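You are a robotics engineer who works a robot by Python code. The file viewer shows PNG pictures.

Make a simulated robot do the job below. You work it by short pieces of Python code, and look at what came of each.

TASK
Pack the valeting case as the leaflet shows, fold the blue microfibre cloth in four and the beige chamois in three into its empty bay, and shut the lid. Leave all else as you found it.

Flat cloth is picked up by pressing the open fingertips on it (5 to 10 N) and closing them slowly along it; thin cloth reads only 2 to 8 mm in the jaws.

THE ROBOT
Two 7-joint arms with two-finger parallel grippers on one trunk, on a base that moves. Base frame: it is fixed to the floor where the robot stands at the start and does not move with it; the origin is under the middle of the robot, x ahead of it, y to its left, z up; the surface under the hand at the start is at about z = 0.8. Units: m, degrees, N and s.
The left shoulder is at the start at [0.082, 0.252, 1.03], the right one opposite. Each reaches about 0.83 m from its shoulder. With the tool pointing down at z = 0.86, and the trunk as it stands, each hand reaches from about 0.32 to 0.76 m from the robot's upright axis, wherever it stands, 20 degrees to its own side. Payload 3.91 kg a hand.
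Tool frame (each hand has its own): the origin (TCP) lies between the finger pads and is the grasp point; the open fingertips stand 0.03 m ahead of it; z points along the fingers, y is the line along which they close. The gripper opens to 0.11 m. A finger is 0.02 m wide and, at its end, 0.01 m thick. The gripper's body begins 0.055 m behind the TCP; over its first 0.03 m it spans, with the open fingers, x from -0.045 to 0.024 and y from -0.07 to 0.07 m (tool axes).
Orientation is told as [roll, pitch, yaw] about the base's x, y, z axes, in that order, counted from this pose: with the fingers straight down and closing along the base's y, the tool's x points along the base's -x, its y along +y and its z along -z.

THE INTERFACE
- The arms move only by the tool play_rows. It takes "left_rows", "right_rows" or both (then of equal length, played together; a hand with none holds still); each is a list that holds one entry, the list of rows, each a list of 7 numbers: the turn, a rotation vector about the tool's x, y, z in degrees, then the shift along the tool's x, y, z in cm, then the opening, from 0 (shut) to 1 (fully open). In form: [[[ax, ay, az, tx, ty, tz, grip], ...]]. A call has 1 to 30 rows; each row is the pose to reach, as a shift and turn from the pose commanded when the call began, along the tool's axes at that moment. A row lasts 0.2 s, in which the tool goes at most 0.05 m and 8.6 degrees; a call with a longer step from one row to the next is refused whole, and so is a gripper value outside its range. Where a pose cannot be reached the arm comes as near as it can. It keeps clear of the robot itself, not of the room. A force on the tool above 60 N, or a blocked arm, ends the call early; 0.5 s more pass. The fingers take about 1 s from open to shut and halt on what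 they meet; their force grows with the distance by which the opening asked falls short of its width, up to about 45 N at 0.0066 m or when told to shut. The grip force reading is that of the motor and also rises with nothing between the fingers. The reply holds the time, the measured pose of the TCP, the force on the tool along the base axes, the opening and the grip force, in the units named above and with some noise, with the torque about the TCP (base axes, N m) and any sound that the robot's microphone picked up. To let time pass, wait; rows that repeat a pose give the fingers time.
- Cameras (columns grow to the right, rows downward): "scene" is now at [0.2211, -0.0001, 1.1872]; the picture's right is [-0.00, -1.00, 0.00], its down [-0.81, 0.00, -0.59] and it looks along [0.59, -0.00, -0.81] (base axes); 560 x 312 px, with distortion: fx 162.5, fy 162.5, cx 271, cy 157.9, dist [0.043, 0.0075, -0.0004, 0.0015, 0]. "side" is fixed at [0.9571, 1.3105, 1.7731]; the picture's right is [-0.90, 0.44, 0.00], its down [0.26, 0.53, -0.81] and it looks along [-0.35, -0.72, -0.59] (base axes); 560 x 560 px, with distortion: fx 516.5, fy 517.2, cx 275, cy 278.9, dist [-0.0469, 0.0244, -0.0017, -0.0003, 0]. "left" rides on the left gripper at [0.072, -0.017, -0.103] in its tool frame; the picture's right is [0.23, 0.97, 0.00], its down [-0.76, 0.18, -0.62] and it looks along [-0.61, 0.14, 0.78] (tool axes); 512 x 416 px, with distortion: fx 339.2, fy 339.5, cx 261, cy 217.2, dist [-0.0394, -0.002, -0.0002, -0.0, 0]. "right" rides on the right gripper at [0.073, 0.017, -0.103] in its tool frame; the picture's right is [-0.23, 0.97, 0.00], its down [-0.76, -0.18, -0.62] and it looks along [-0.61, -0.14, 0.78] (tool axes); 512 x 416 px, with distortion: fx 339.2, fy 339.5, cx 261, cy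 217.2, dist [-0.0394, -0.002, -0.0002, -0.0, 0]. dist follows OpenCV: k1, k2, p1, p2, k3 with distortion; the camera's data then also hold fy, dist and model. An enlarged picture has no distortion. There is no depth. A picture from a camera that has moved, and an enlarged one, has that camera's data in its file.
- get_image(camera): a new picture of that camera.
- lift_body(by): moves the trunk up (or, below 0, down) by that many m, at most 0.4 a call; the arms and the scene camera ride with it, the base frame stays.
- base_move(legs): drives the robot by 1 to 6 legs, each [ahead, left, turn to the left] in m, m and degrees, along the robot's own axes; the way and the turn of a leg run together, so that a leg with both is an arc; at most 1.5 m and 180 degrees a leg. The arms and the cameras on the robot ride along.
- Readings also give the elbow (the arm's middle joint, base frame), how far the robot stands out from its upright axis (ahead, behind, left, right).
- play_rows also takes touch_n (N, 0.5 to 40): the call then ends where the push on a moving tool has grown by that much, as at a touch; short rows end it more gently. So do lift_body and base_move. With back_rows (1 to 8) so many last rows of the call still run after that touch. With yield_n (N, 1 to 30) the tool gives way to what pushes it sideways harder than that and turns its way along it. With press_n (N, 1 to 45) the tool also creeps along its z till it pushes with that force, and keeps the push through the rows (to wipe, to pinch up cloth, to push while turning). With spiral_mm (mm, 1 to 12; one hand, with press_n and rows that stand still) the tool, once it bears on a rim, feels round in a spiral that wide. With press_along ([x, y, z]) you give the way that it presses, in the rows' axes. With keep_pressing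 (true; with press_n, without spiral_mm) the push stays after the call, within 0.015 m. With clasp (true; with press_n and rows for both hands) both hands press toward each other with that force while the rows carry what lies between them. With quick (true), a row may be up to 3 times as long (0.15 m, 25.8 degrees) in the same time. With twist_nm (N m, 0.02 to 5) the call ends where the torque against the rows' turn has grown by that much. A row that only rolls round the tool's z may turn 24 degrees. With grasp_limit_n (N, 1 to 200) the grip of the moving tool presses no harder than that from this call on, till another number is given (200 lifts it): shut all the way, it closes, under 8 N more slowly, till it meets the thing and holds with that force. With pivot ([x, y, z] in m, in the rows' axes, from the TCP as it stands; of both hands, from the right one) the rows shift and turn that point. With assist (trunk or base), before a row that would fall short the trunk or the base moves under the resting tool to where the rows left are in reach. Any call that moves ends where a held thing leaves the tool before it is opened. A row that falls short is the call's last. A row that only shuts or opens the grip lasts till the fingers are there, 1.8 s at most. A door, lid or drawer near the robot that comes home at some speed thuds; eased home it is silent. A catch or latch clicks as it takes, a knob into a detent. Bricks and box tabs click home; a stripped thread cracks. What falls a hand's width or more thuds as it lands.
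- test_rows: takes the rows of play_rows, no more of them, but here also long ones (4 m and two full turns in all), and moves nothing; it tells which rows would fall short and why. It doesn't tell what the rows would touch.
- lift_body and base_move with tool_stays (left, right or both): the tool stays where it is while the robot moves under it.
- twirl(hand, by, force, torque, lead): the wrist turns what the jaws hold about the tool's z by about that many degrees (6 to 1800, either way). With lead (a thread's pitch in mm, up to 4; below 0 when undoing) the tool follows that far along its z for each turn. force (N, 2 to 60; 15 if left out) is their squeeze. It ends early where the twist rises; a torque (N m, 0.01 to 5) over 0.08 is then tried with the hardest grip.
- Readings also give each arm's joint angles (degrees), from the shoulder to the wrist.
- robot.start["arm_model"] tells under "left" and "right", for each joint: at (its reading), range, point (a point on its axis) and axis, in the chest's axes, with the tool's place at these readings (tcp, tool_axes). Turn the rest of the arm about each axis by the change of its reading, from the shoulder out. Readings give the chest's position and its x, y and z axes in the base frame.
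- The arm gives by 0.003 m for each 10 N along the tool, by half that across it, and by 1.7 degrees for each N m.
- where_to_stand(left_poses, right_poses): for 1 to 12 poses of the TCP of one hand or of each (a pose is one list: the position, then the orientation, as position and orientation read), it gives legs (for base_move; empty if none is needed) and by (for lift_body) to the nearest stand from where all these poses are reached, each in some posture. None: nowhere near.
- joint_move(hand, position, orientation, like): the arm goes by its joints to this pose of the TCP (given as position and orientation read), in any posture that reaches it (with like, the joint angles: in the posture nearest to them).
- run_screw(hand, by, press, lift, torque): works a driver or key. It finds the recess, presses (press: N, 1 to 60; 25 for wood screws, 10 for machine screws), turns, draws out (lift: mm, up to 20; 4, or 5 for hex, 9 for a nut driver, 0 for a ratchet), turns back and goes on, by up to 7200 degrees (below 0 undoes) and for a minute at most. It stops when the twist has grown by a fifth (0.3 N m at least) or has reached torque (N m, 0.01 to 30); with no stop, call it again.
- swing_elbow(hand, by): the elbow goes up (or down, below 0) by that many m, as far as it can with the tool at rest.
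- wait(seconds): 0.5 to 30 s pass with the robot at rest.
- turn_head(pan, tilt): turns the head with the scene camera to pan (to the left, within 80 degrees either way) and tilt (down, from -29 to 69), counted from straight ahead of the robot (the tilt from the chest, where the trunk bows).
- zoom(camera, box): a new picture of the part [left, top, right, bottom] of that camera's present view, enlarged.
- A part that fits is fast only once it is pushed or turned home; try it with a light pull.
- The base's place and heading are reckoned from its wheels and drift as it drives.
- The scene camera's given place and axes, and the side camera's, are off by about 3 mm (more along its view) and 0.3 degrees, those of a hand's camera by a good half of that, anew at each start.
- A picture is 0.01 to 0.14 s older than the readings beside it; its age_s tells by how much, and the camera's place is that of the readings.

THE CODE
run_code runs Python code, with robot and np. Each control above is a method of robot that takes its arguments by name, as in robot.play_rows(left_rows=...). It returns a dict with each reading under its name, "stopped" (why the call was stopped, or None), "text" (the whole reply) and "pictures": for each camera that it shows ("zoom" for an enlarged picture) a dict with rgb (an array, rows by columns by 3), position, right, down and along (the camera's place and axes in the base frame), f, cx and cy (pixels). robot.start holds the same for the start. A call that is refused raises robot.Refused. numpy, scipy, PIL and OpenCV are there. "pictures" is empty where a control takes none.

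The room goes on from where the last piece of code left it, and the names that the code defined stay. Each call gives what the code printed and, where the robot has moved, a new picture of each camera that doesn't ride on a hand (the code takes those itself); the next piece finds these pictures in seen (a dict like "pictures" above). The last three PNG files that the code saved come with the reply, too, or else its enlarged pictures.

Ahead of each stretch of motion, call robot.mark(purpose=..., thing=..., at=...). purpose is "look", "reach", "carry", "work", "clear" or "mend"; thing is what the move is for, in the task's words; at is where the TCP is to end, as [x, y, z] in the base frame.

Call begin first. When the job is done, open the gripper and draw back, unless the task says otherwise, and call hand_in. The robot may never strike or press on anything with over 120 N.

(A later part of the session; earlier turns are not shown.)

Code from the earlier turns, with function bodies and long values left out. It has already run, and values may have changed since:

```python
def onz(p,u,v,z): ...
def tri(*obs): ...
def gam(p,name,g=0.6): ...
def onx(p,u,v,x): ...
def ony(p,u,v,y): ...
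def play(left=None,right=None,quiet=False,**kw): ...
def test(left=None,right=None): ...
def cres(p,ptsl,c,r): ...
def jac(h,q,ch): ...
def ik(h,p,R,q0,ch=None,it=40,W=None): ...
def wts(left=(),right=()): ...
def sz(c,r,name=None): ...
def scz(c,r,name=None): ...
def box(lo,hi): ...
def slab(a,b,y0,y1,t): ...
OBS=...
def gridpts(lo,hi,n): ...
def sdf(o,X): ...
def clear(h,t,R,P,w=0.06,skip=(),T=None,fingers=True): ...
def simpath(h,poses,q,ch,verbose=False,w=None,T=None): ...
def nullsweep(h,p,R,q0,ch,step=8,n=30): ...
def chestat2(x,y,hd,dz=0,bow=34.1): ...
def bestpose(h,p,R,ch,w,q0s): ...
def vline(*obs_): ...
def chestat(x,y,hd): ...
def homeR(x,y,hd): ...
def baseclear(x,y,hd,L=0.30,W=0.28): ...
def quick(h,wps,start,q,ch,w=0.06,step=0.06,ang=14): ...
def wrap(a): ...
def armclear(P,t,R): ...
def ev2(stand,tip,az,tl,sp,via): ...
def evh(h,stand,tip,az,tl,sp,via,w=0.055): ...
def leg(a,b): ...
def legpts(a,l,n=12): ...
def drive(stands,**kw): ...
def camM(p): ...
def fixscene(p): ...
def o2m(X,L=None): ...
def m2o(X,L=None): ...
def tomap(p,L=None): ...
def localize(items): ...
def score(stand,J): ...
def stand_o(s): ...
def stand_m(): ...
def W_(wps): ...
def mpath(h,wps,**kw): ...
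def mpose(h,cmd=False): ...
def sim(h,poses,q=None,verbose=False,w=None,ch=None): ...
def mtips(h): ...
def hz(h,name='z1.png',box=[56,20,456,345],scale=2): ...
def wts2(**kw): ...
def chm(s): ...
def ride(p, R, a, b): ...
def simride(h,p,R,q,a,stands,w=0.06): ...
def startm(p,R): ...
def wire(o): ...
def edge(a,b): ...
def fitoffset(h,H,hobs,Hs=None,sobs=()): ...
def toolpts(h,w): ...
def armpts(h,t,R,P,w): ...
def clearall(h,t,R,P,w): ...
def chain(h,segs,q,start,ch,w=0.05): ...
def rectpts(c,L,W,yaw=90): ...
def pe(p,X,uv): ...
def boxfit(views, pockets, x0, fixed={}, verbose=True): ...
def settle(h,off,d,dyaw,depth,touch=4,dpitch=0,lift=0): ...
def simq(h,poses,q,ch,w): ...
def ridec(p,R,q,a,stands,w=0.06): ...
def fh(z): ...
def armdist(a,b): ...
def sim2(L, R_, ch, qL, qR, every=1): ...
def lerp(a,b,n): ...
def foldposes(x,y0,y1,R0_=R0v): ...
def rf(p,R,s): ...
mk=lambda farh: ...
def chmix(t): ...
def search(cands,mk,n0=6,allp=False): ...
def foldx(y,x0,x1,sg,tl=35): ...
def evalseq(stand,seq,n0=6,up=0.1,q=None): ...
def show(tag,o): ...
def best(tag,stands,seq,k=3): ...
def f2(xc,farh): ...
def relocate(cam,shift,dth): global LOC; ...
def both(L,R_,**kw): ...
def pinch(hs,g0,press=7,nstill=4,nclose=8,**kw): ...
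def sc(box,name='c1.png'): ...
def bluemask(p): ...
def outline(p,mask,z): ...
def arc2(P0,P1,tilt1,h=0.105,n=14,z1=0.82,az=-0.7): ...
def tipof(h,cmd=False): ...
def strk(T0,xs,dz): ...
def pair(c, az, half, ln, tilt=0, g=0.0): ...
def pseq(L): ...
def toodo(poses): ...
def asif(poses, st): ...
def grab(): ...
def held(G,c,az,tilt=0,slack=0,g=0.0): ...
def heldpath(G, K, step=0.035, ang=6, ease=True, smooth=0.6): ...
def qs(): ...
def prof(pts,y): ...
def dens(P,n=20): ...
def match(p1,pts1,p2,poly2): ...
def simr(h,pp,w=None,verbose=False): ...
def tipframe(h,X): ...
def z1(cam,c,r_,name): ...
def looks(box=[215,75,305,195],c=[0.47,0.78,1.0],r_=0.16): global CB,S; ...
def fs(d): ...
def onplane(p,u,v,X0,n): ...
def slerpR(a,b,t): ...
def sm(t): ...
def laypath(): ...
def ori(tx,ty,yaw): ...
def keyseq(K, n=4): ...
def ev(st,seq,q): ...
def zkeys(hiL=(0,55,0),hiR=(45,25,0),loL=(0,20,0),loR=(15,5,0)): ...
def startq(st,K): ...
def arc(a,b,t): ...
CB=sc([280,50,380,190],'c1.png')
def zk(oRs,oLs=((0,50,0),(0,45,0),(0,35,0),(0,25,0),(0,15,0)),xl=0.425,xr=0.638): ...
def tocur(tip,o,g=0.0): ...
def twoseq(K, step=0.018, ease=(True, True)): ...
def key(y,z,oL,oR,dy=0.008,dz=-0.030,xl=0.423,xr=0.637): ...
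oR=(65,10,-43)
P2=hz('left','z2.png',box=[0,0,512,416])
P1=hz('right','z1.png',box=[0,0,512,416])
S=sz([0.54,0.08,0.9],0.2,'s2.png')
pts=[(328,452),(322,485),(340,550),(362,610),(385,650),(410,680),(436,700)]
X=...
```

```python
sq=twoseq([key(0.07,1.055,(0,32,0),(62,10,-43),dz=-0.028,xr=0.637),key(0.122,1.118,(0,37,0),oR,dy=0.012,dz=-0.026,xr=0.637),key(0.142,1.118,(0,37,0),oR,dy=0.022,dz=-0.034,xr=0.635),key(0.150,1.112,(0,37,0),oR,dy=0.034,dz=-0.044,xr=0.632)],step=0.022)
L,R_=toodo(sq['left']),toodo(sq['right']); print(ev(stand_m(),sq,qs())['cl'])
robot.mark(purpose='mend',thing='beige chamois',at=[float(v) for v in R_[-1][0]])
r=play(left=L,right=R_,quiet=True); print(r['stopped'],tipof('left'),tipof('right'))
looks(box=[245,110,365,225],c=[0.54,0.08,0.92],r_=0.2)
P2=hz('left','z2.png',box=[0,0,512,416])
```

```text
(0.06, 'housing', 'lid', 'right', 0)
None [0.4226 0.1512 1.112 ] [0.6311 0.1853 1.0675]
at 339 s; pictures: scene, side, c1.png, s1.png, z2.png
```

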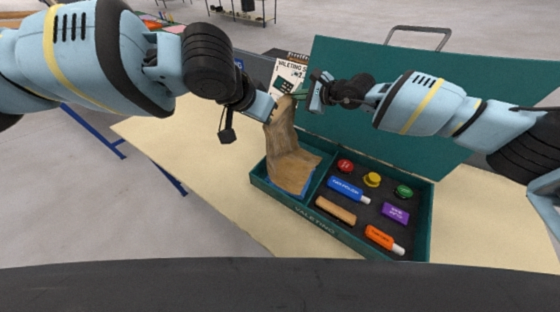

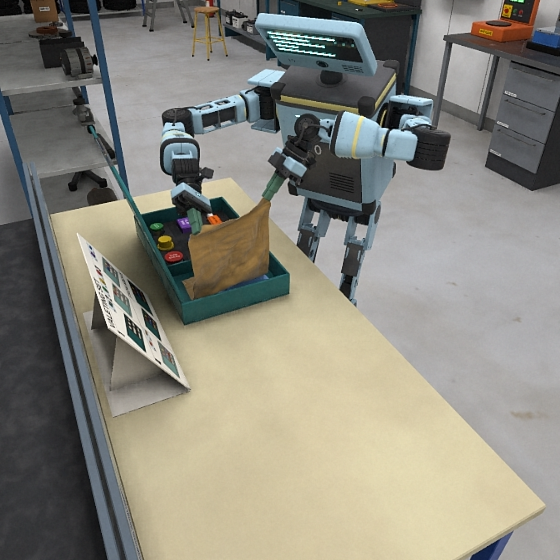

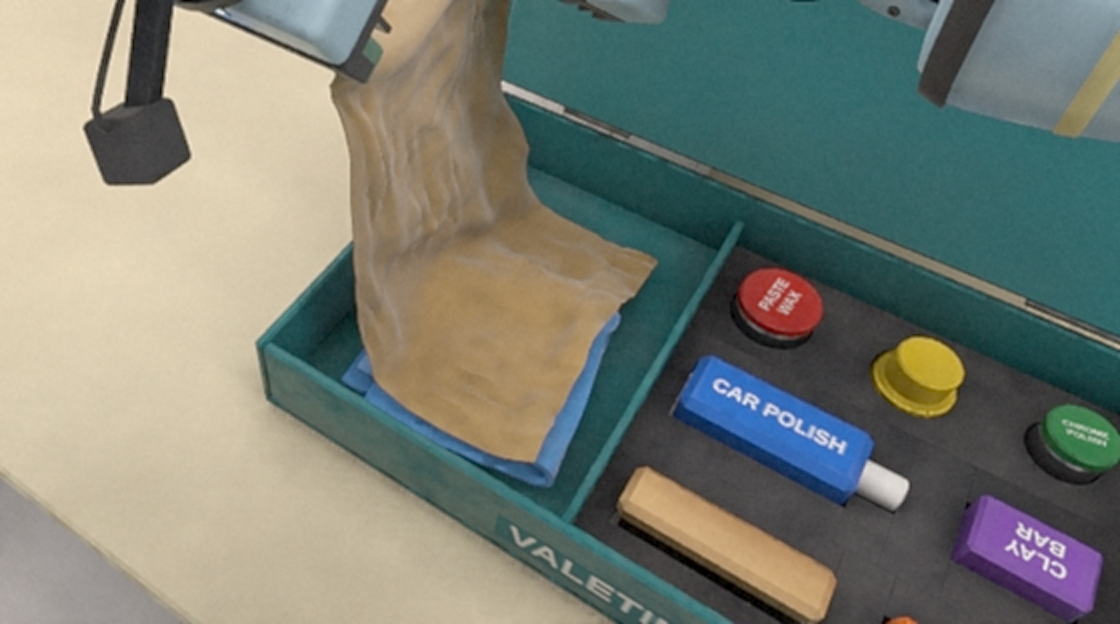

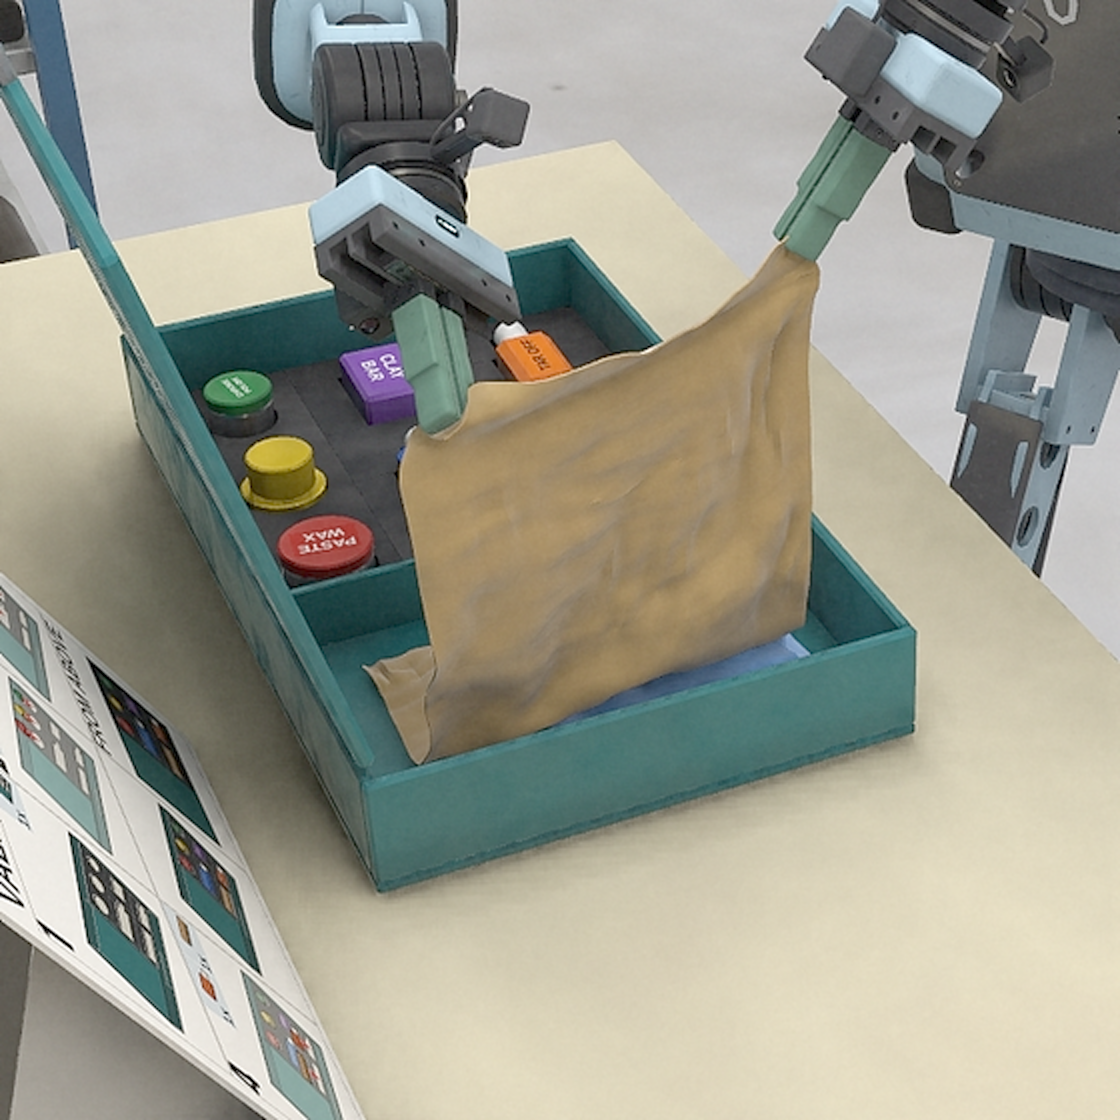

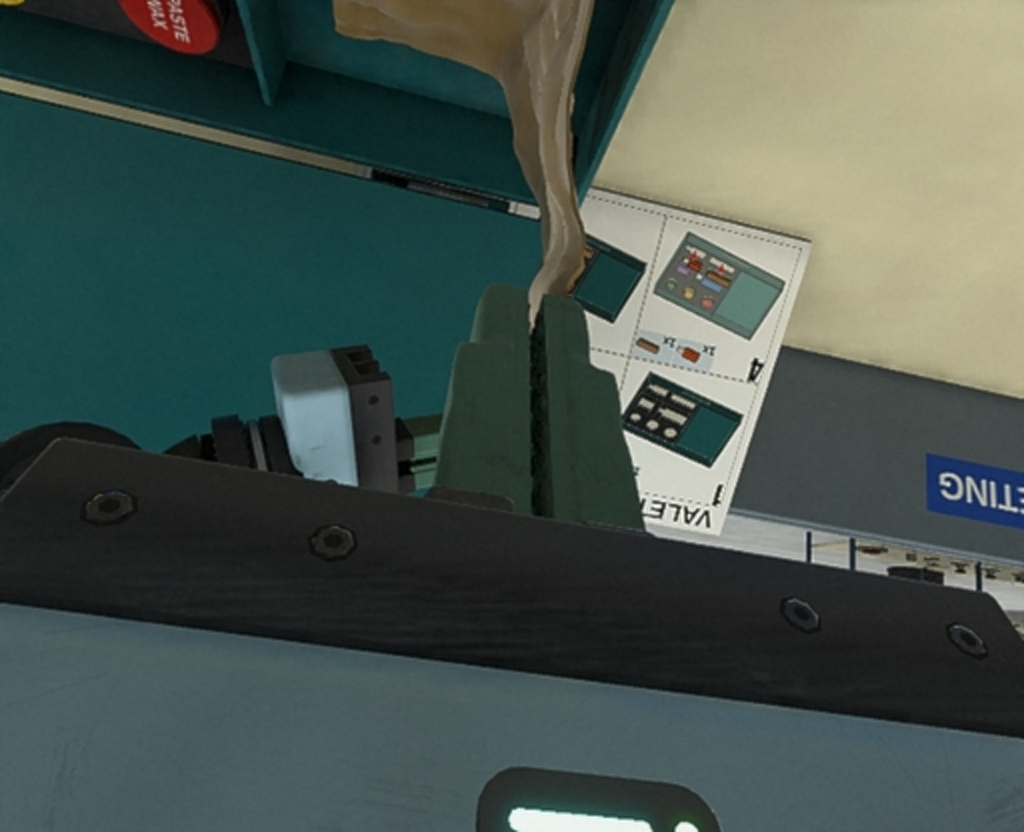

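```python
sq=twoseq([key(0.122,1.106,(0,37,0),oR,dy=0.010,dz=-0.026,xr=0.637),key(0.075,1.058,(0,32,0),(62,10,-43),dy=0.003,dz=-0.028,xr=0.637),key(0.010,0.993,(0,27,0),(57,10,-43),dy=0.003,dz=-0.031,xr=0.637)],step=0.016)
L,R_=toodo(sq['left']),toodo(sq['right']); print(ev(stand_m(),sq,qs())['cl'])
robot.mark(purpose='work',thing='beige chamois',at=[float(v) for v in R_[-1][0]])
r=play(left=L,right=R_,quiet=True); print(r['stopped'],tipof('left'),tipof('right'))
looks(box=[245,110,365,225],c=[0.54,0.08,0.9],r_=0.2)
P2=hz('left','z2.png',box=[0,0,512,416])
```

```text
(0.059, 'housing', 'lid', 'right', 14)
None [0.4231 0.0104 0.9928] [0.6358 0.0143 0.9617]
at 343 s; pictures: scene, side, c1.png, s1.png, z2.png
```

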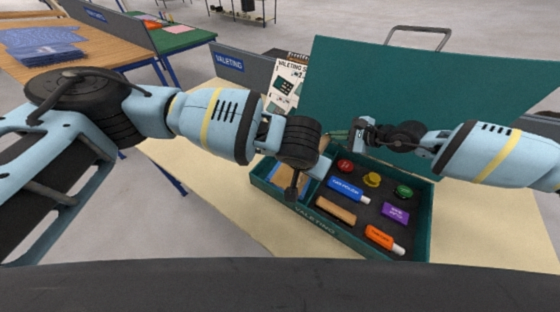

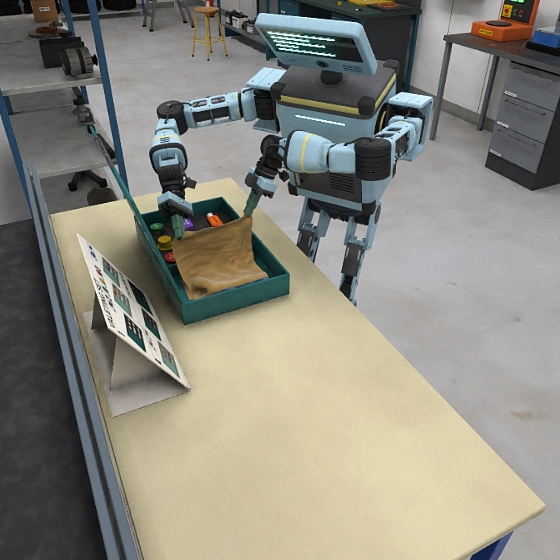

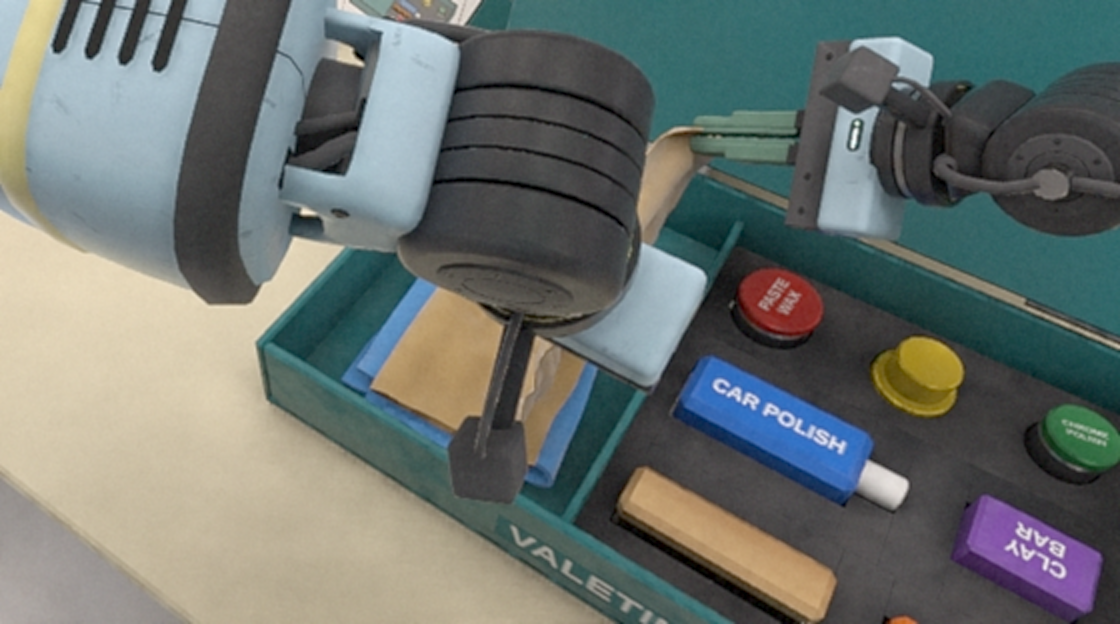

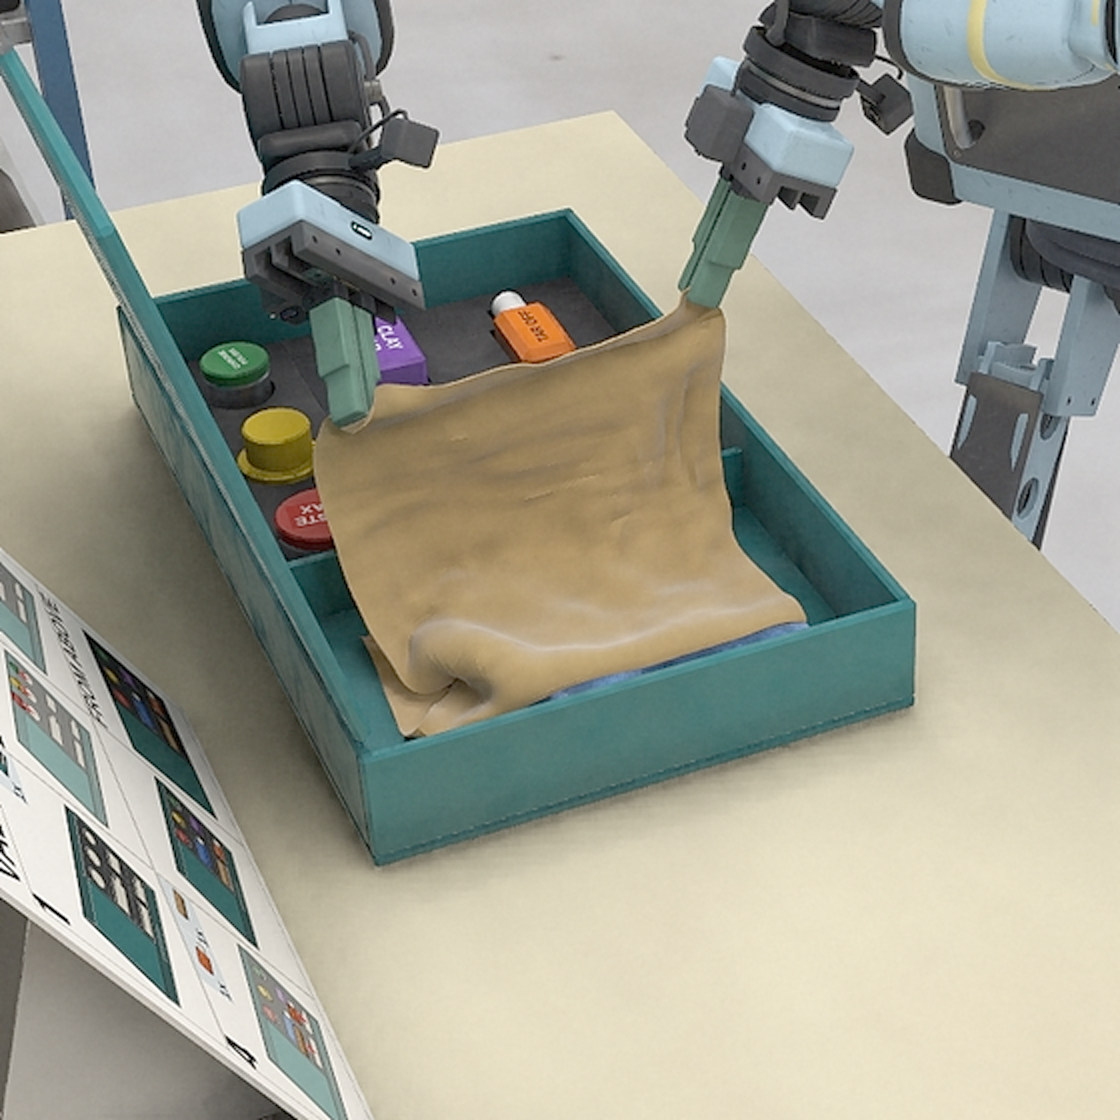

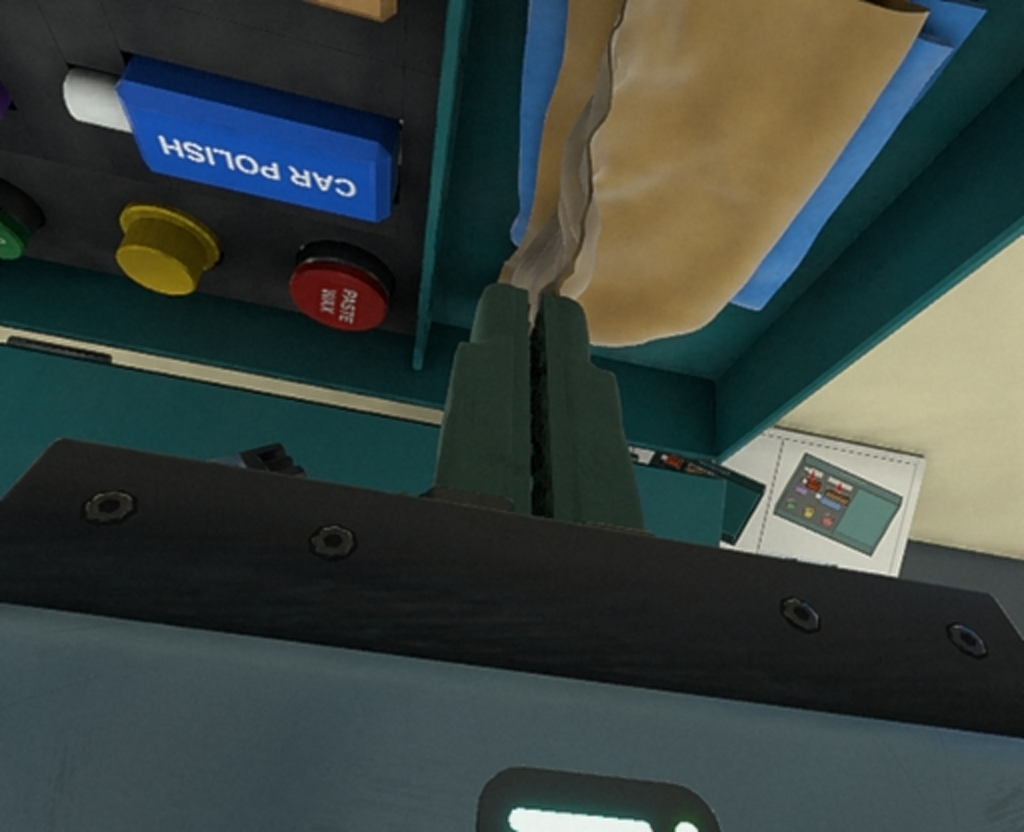

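```python
print('near crease',tri((CB,371,388),(S,803,612)),tri((P2,928,12),(CB,371,388)))
sq=twoseq([key(-0.006,0.975,(0,27,0),(57,10,-43),dy=0.003,dz=-0.031,xr=0.637),key(0.033,0.972,(0,26,0),(55,10,-43),dy=0.003,dz=-0.029,xr=0.637),
           key(0.085,0.92,(0,20,0),(38,10,-43),dy=-0.008,dz=-0.017,xr=0.637),key(0.122,0.880,(0,15,0),(15,10,-43),dy=-0.018,dz=-0.005,xr=0.637)],step=0.014)
L,R_=toodo(sq['left']),toodo(sq['right']); o=ev(stand_m(),sq,qs()); print(o['cl'],o['aa'],o['mg']); test(left=L,right=R_)
robot.mark(purpose='work',thing='beige chamois',at=[float(v) for v in R_[-1][0]])
r=play(left=L,right=R_); print(r['stopped'],tipof('left'),tipof('right'))
looks(box=[245,110,365,225],c=[0.54,0.08,0.87],r_=0.17)
P1=hz('right','z1.png',box=[0,0,512,416])
```

```text
near crease (array([0.411 , 0.1345, 0.8337]), [0.0013, 0.0013]) (array([0.4144, 0.1369, 0.8309]), [0.0028, 0.0028])
(0.029, 'finger', 'wall_near', 'left', 14) (0.096, 'darkbox', 'cam', 14) (27, 'left', 2, 1)
15 rows: every row is in reach
t 346.5 stopped: None
left [0.3792 0.1391 0.9088] [ -0.3 -15.3   4.1] F [1.4, 0.3, -0.4] T [-0.06, -0.12, 0.02] w 0.0018 gf 33.9 
    elbow [0.088, 0.3111, 1.175] [104.0, 15.4, -104.4, 94.4, 72.6, -64.4, 49.7]
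right [0.5965 0.1292 0.9033] [ 17.7   3.1 -39.9] F [-1.3, -0.2, -0.2] T [0.05, 0.06, 0.02] w 0.0024 gf 44.4 
    elbow [0.4919, -0.2069, 1.172] [103.4, 21.0, -104.7, 63.4, -94.5, 56.6, -55.2]
  | left joints allow a turn about the tool's z of: [220.0, -170.0] / right joints allow a turn about the tool's z of: [230.0, -110.0] / stops so far: 1
None [0.4232 0.1219 0.8799] [0.6366 0.1049 0.8748]
at 347 s; pictures: scene, side, c1.png, s1.png, z1.png
```

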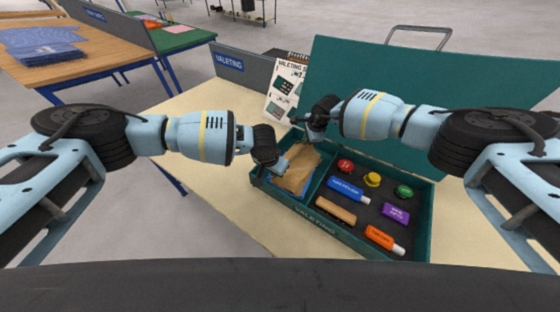

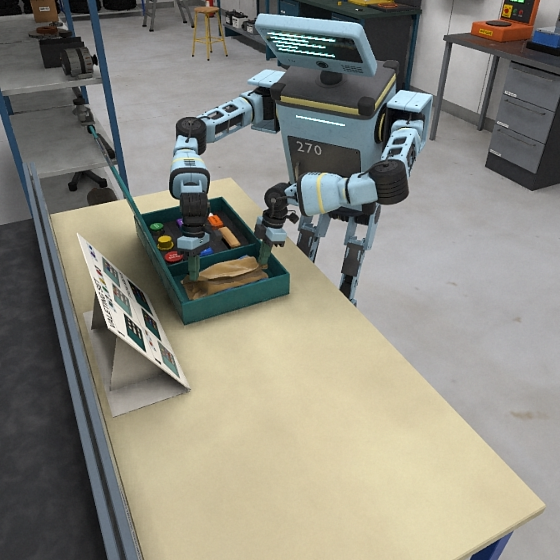

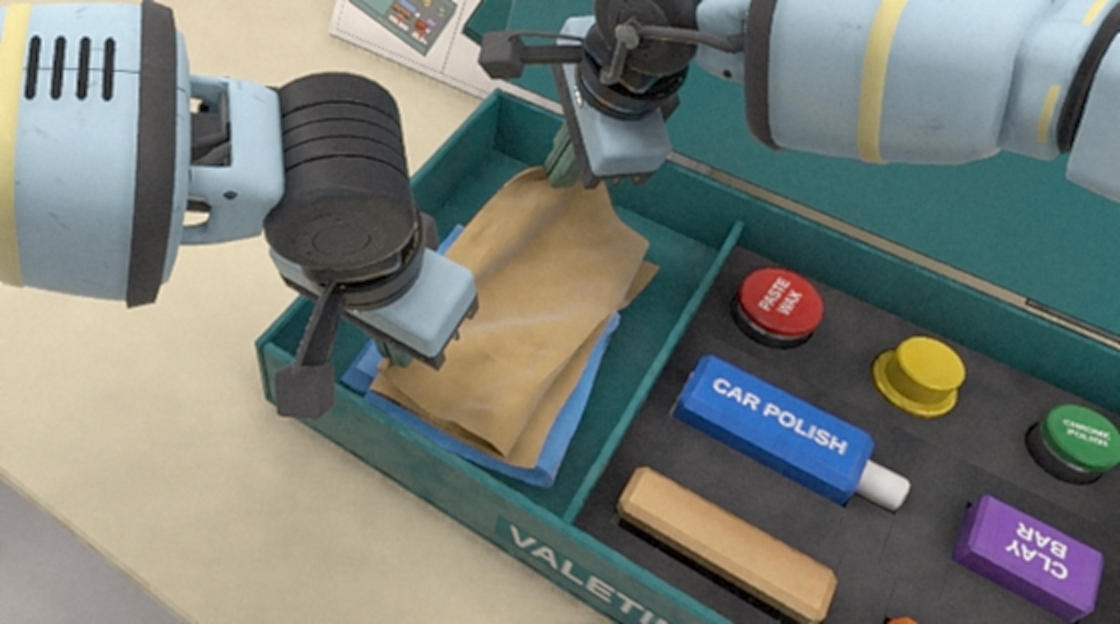

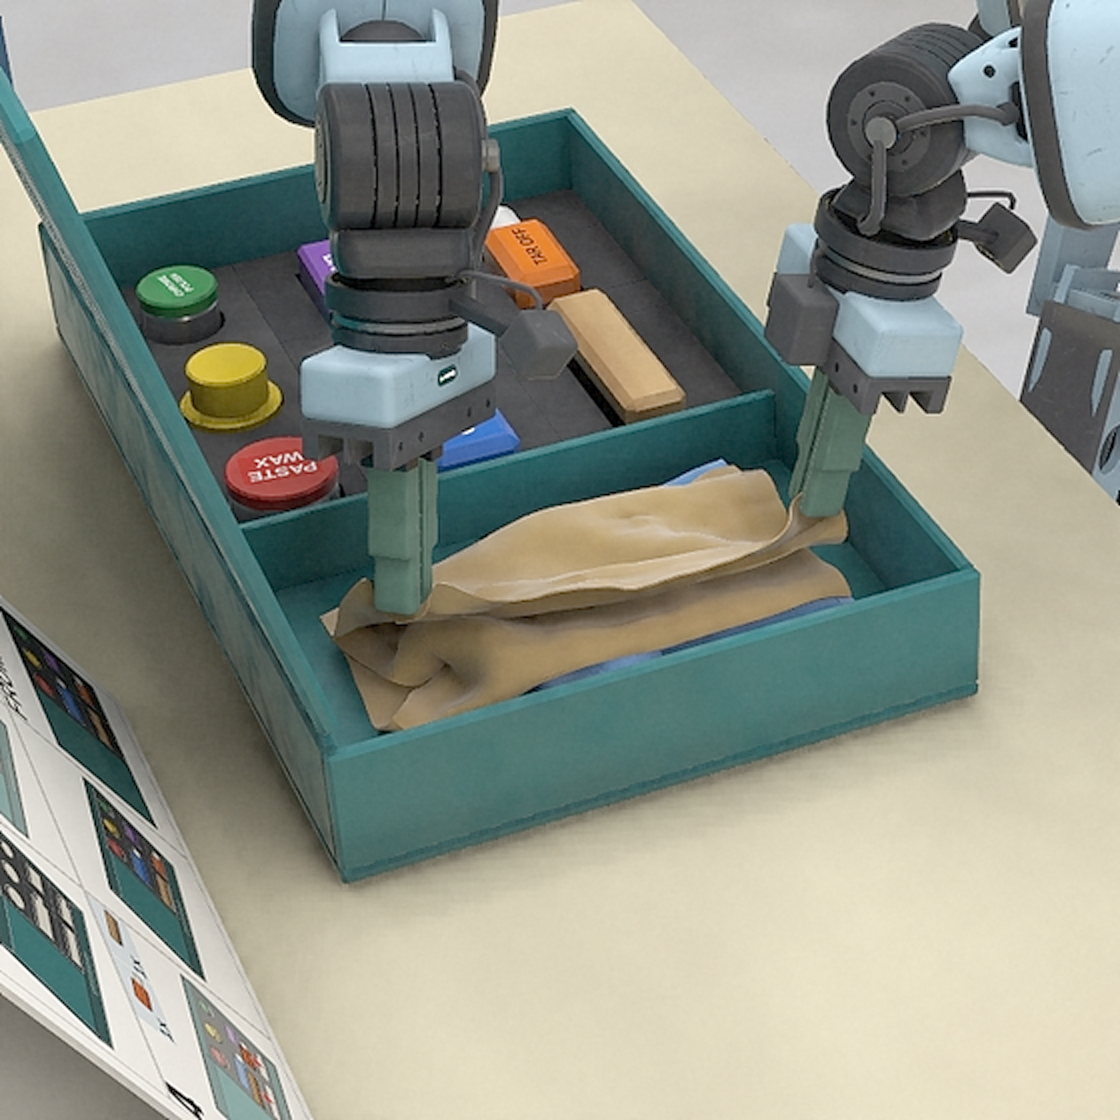

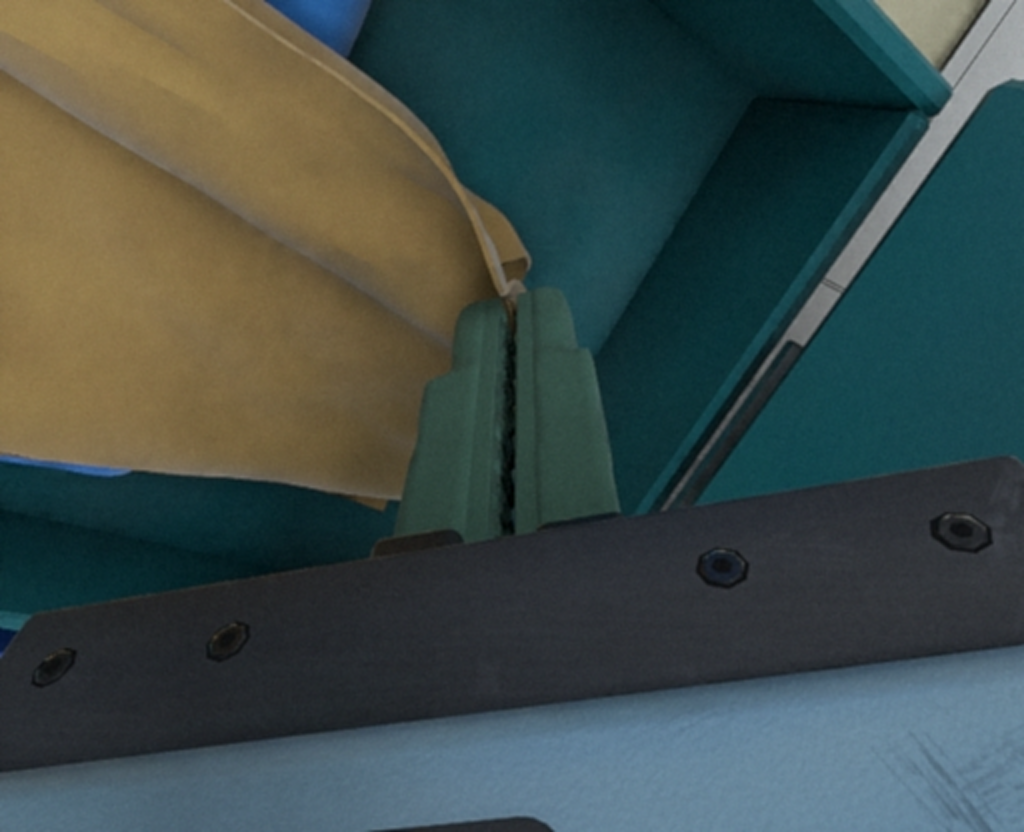

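```python
print('crease2 near',tri((CB,504,456),(S,765,470)),'far',tri((CB,649,243),(S,336,640)),tri((CB,649,243),(S,365,578)))
for uv,z in(((540,395),0.845),((590,335),0.848),((625,295),0.84)): print(uv,onz(CB,*uv,z))
print('D',onz(CB,533,467,0.84),'C',onz(CB,659,265,0.815))
P2=hz('left','z2.png',box=[0,0,512,416])
S=sz([0.53,0.08,0.85],0.125,'s1.png'); gam(S,'s1.png',0.75)
```

```text
crease2 near (array([0.4124, 0.0287, 0.8418]), [0.0014, 0.0014]) far (array([0.6613, 0.0341, 0.8172]), [0.0069, 0.0069]) (array([0.6389, 0.0283, 0.8439]), [0.0044, 0.0044])
(540, 395) [0.4676 0.0303 0.845 ]
(590, 335) [0.5319 0.0241 0.848 ]
(625, 295) [0.5875 0.0202 0.84  ]
D [0.4187 0.0085 0.84  ] C [0.6535 0.0145 0.815 ]
at 347 s; pictures: z2.png, s1.png
```

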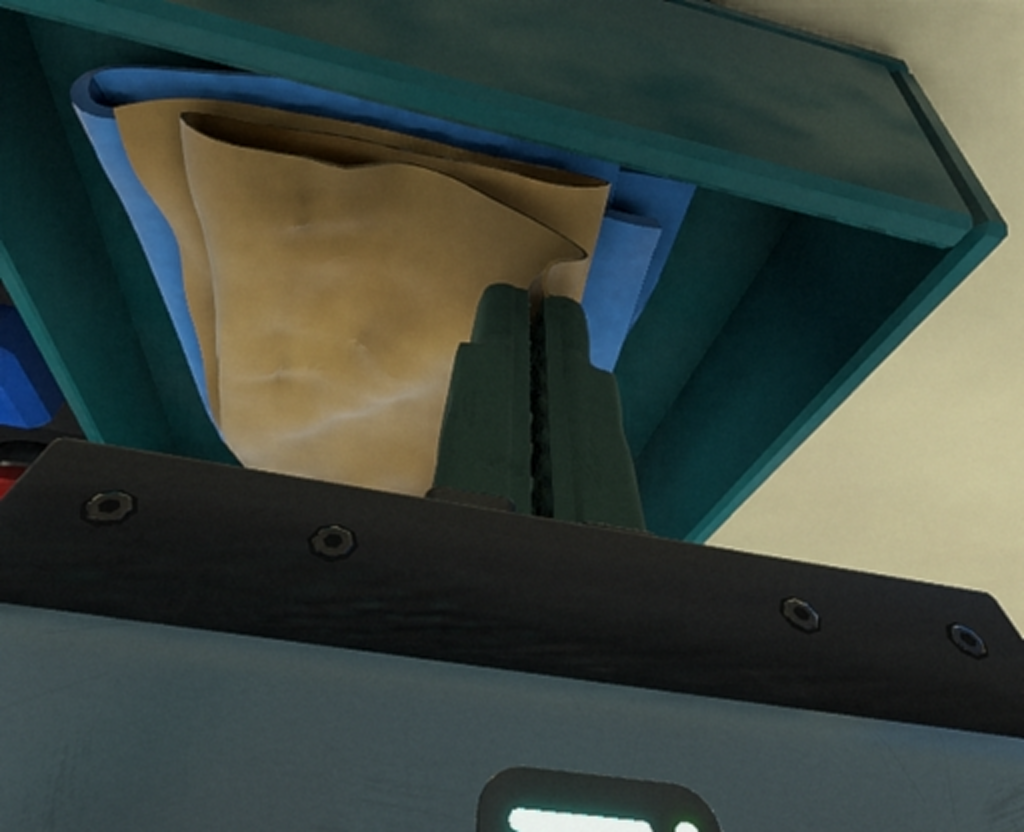

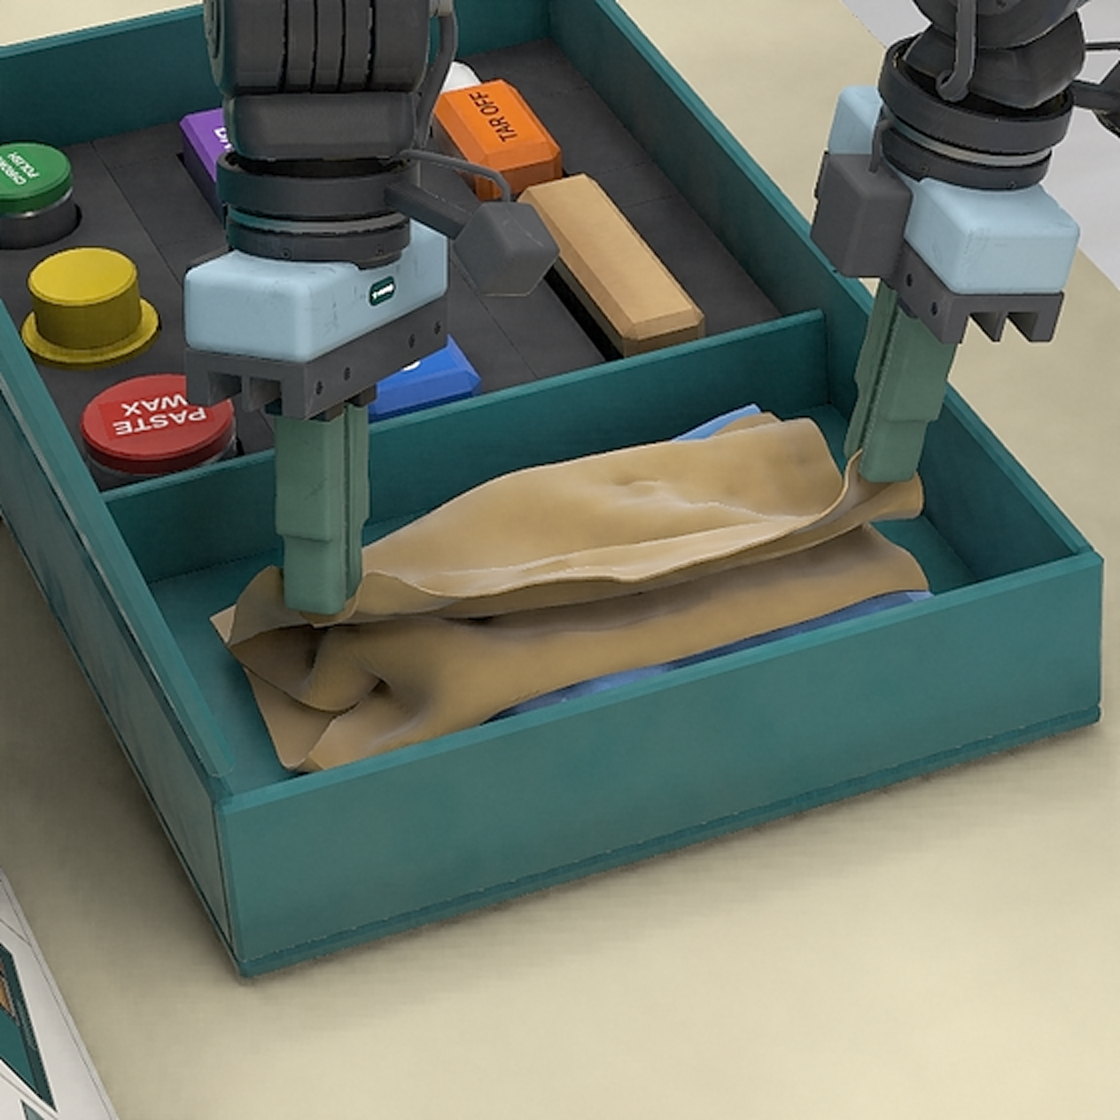

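```python
def prof(p,pts,x):
    X=np.array([onx(p,*uv,x) for uv in pts]); return X,np.linalg.norm(np.diff(X,axis=0),axis=1).sum()
for x in(0.412,):
    for nm,pts in(('l1',[(115,107),(170,99),(240,101),(330,118),(450,150),(560,172),(610,184)]),('l2',[(610,184),(560,185),(450,153),(330,128),(220,114),(183,114)]),('l3',[(183,114),(192,131),(260,150),(345,168),(400,163),(470,188),(545,228),(587,253)])):
        X,l=prof(P2,pts,x); print(nm,round(l,3),np.round(X[:,1:],3).tolist())
print('turn',tri((P2,587,255),(S,920,485)),tri((P2,587,255),(S,922,510)))
print('c1',tri((P2,610,184),(S,927,580)),'c2',tri((P2,182,116),(S,812,420)),'D',tri((P2,115,107),(S,768,411)))
print(tipof('left'), tri((P2,545,280),(S,858,455)))
# top edge
for uv in((815,515),(740,550),(630,580),(560,580),(450,595),(390,573)): print(uv,onz(S,*uv,0.868))
```

```text
l1 0.122 [[0.022, 0.849], [0.031, 0.84], [0.045, 0.834], [0.066, 0.832], [0.096, 0.833], [0.125, 0.831], [0.139, 0.831]]
l2 0.106 [[0.139, 0.831], [0.125, 0.837], [0.096, 0.835], [0.067, 0.836], [0.043, 0.842], [0.036, 0.845]]
l3 0.106 [[0.036, 0.845], [0.04, 0.851], [0.055, 0.852], [0.074, 0.851], [0.085, 0.844], [0.103, 0.847], [0.122, 0.856], [0.133, 0.862]]
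turn (array([0.4089, 0.1302, 0.8698]), [0.0022, 0.0022]) (array([0.4119, 0.1331, 0.8624]), [0.0002, 0.0002])
c1 (array([0.4116, 0.1383, 0.8326]), [0.0007, 0.0007]) c2 (array([0.4134, 0.0346, 0.8442]), [0.0002, 0.0002]) D (array([0.4219, 0.0129, 0.8364]), [0.002, 0.002])
[0.4232 0.1219 0.8799] (array([0.4218, 0.1179, 0.8749]), [0.0098, 0.0098])
(815, 515) [0.4525 0.126  0.868 ]
(740, 550) [0.4866 0.1344 0.868 ]
(630, 580) [0.5303 0.1341 0.868 ]
(560, 580) [0.5533 0.1229 0.868 ]
(450, 595) [0.5926 0.114  0.868 ]
(390, 573) [0.6077 0.0914 0.868 ]
at 347 s; pictures: none, as the robot has not moved
```

```python
sq=twoseq([key(0.07,0.94,(0,20,0),(35,10,-43),dy=-0.005,dz=-0.02,xr=0.637),key(0.012,0.985,(0,26,0),(55,10,-43),dy=0.005,dz=-0.031,xr=0.637),key(-0.012,0.975,(0,26,0),(55,10,-43),dy=0.008,dz=-0.033,xr=0.637),key(-0.026,0.954,(0,26,0),(52,10,-43),dy=0.012,dz=-0.034,xr=0.636)],step=0.018)
L,R_=toodo(sq['left']),toodo(sq['right']); o=ev(stand_m(),sq,qs()); print(o['cl'],o['aa'],o['mg']); test(left=L,right=R_)
print(list(OBS))
if o['cl'][0]>0.015:
    robot.mark(purpose='mend',thing='beige chamois',at=[float(v) for v in R_[-1][0]])
    r=play(left=L,right=R_,quiet=True); print(r['stopped'],tipof('left'),tipof('right'))
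    P2=hz('left','z2.png',box=[0,0,512,416]); P1=hz('right','z1.png',box=[0,0,512,416])
    S=sz([0.53,0.06,0.88],0.15,'s1.png'); gam(S,'s1.png',0.75)
```

```text
(0.031, 'finger', 'wall_near', 'left', 0) (0.097, 'darkbox', 'cam', 0) (24, 'left', 2, 12)
13 rows: every row is in reach
['lid', 'handle', 'wall_far', 'wall_near', 'wall_r', 'wall_l', 'divider', 'foam', 'panel', 'table', 'leaflet']
None [ 0.4232 -0.0254  0.9547] [ 0.6346 -0.0135  0.9198]
at 350 s; pictures: scene, side, z2.png, z1.png, s1.png
```

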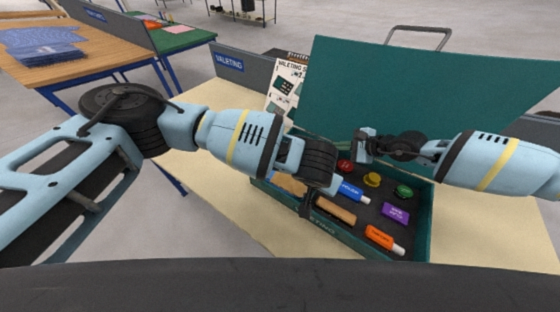

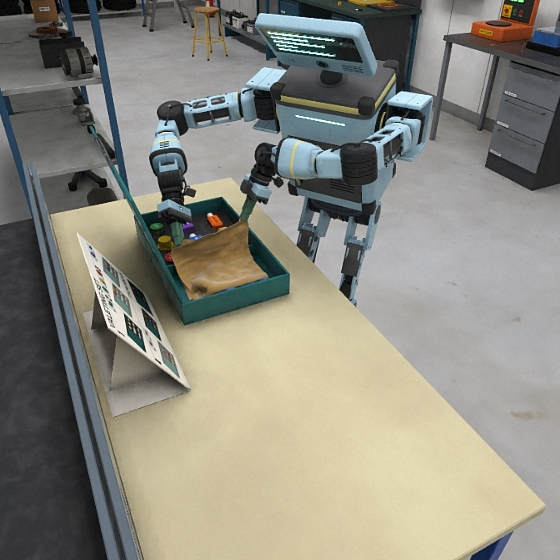

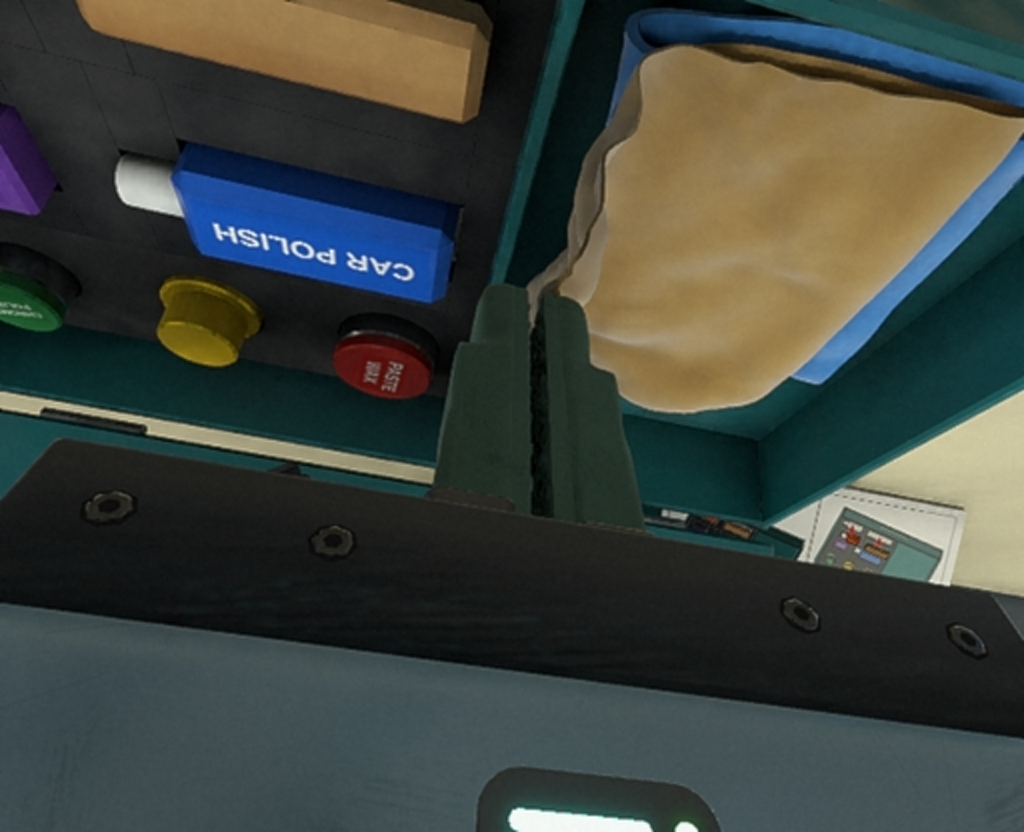

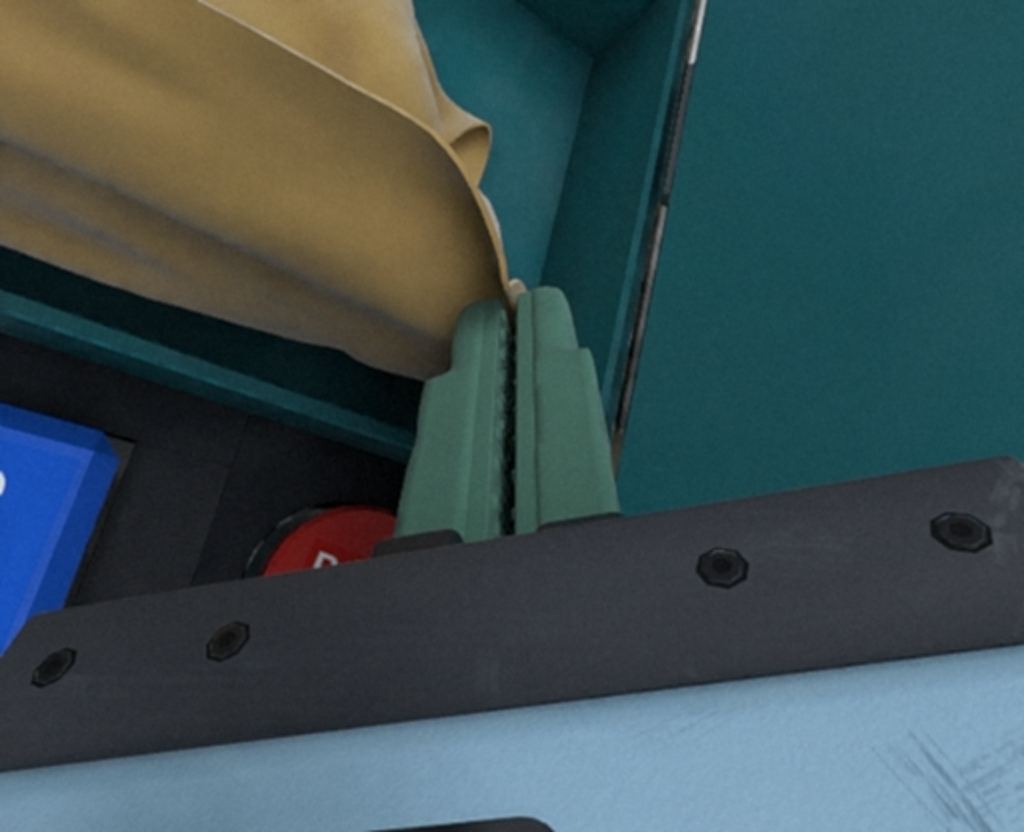

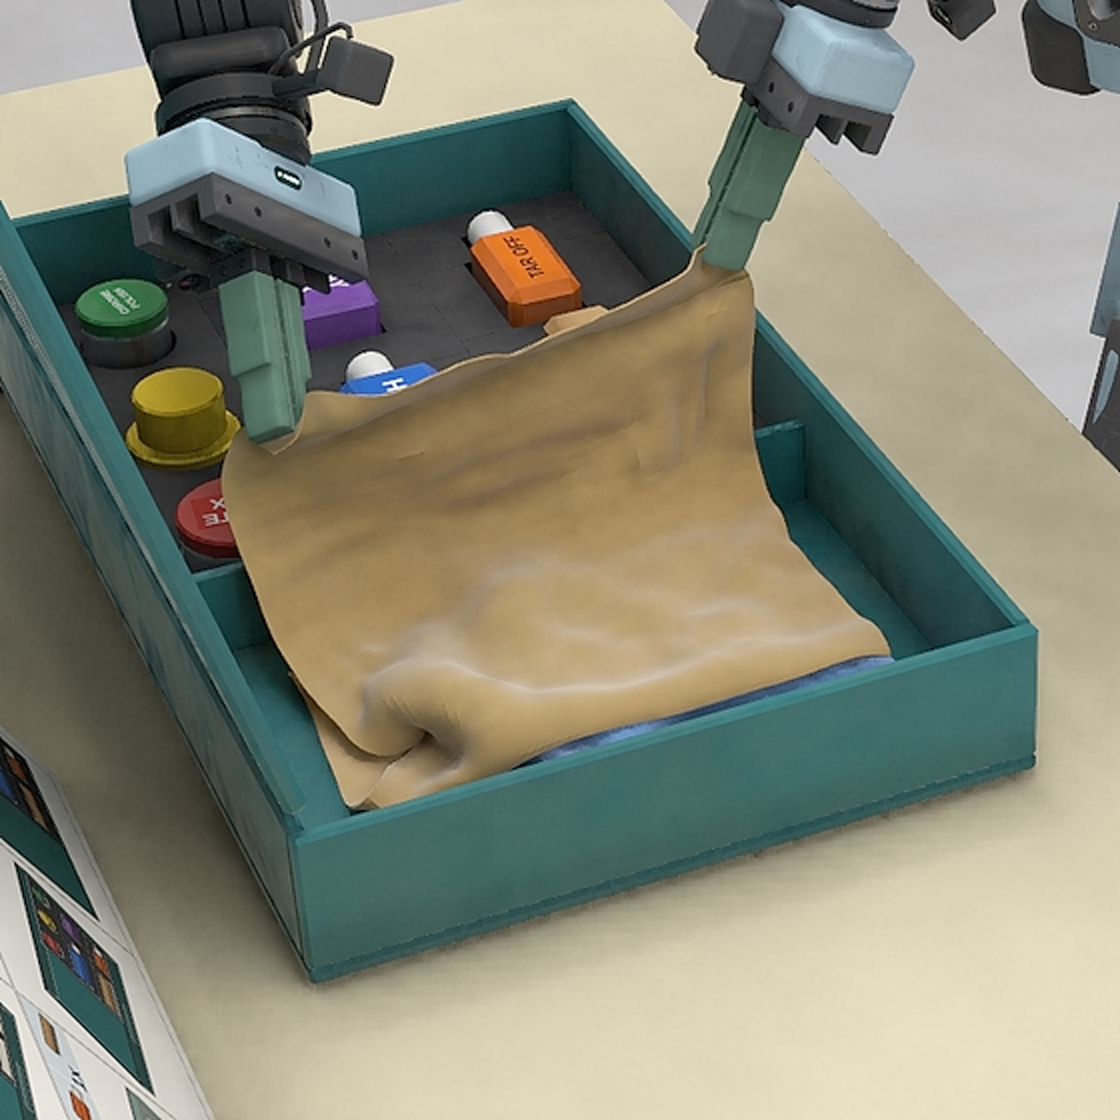

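```python
sq=twoseq([key(0.022,0.953,(0,25,0),(50,10,-43),dy=0.003,dz=-0.028,xr=0.637),
           key(0.078,0.902,(0,20,0),(35,10,-43),dy=-0.008,dz=-0.010,xr=0.637),key(0.120,0.868,(0,15,0),(12,10,-43),dy=-0.018,dz=0.002,xr=0.637)],step=0.014)
L,R_=toodo(sq['left']),toodo(sq['right']); o=ev(stand_m(),sq,qs()); print(o['cl'],o['aa'],o['mg'])
robot.mark(purpose='work',thing='beige chamois',at=[float(v) for v in R_[-1][0]])
r=play(left=L,right=R_); print(r['stopped'],tipof('left'),tipof('right'))
CB=sc([245,110,365,225],'c1.png'); gam(CB,'c1.png',0.7)
P2=hz('left','z2.png',box=[0,0,512,416])
S=sz([0.53,0.08,0.85],0.125,'s1.png'); gam(S,'s1.png',0.75)
```

```text
(0.025, 'finger', 'wall_near', 'left', 13) (0.097, 'darkbox', 'cam', 13) (25, 'left', 2, 0)
t 353.1 stopped: None
left [0.3793 0.138  0.8968] [  0.  -15.2   3.9] F [1.3, 0.2, 0.0] T [-0.07, -0.11, 0.02] w 0.0018 gf 33.7 
    elbow [0.0919, 0.3079, 1.1729] [104.1, 14.6, -106.2, 93.7, 72.2, -62.8, 50.3]
right [0.596  0.1296 0.8986] [ 15.7   0.8 -39.9] F [-1.2, 0.0, -0.5] T [0.02, 0.06, 0.01] w 0.0024 gf 45.0 
    elbow [0.488, -0.197, 1.1702] [103.5, 19.1, -105.3, 61.1, -94.3, 59.1, -56.0]
  | left joints allow a turn about the tool's z of: [220.0, -170.0] / right joints allow a turn about the tool's z of: [230.0, -110.0] / stops so far: 1
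None [0.4232 0.1209 0.8678] [0.6363 0.1038 0.8697]
at 353 s; pictures: scene, side, c1.png, z2.png, s1.png
```

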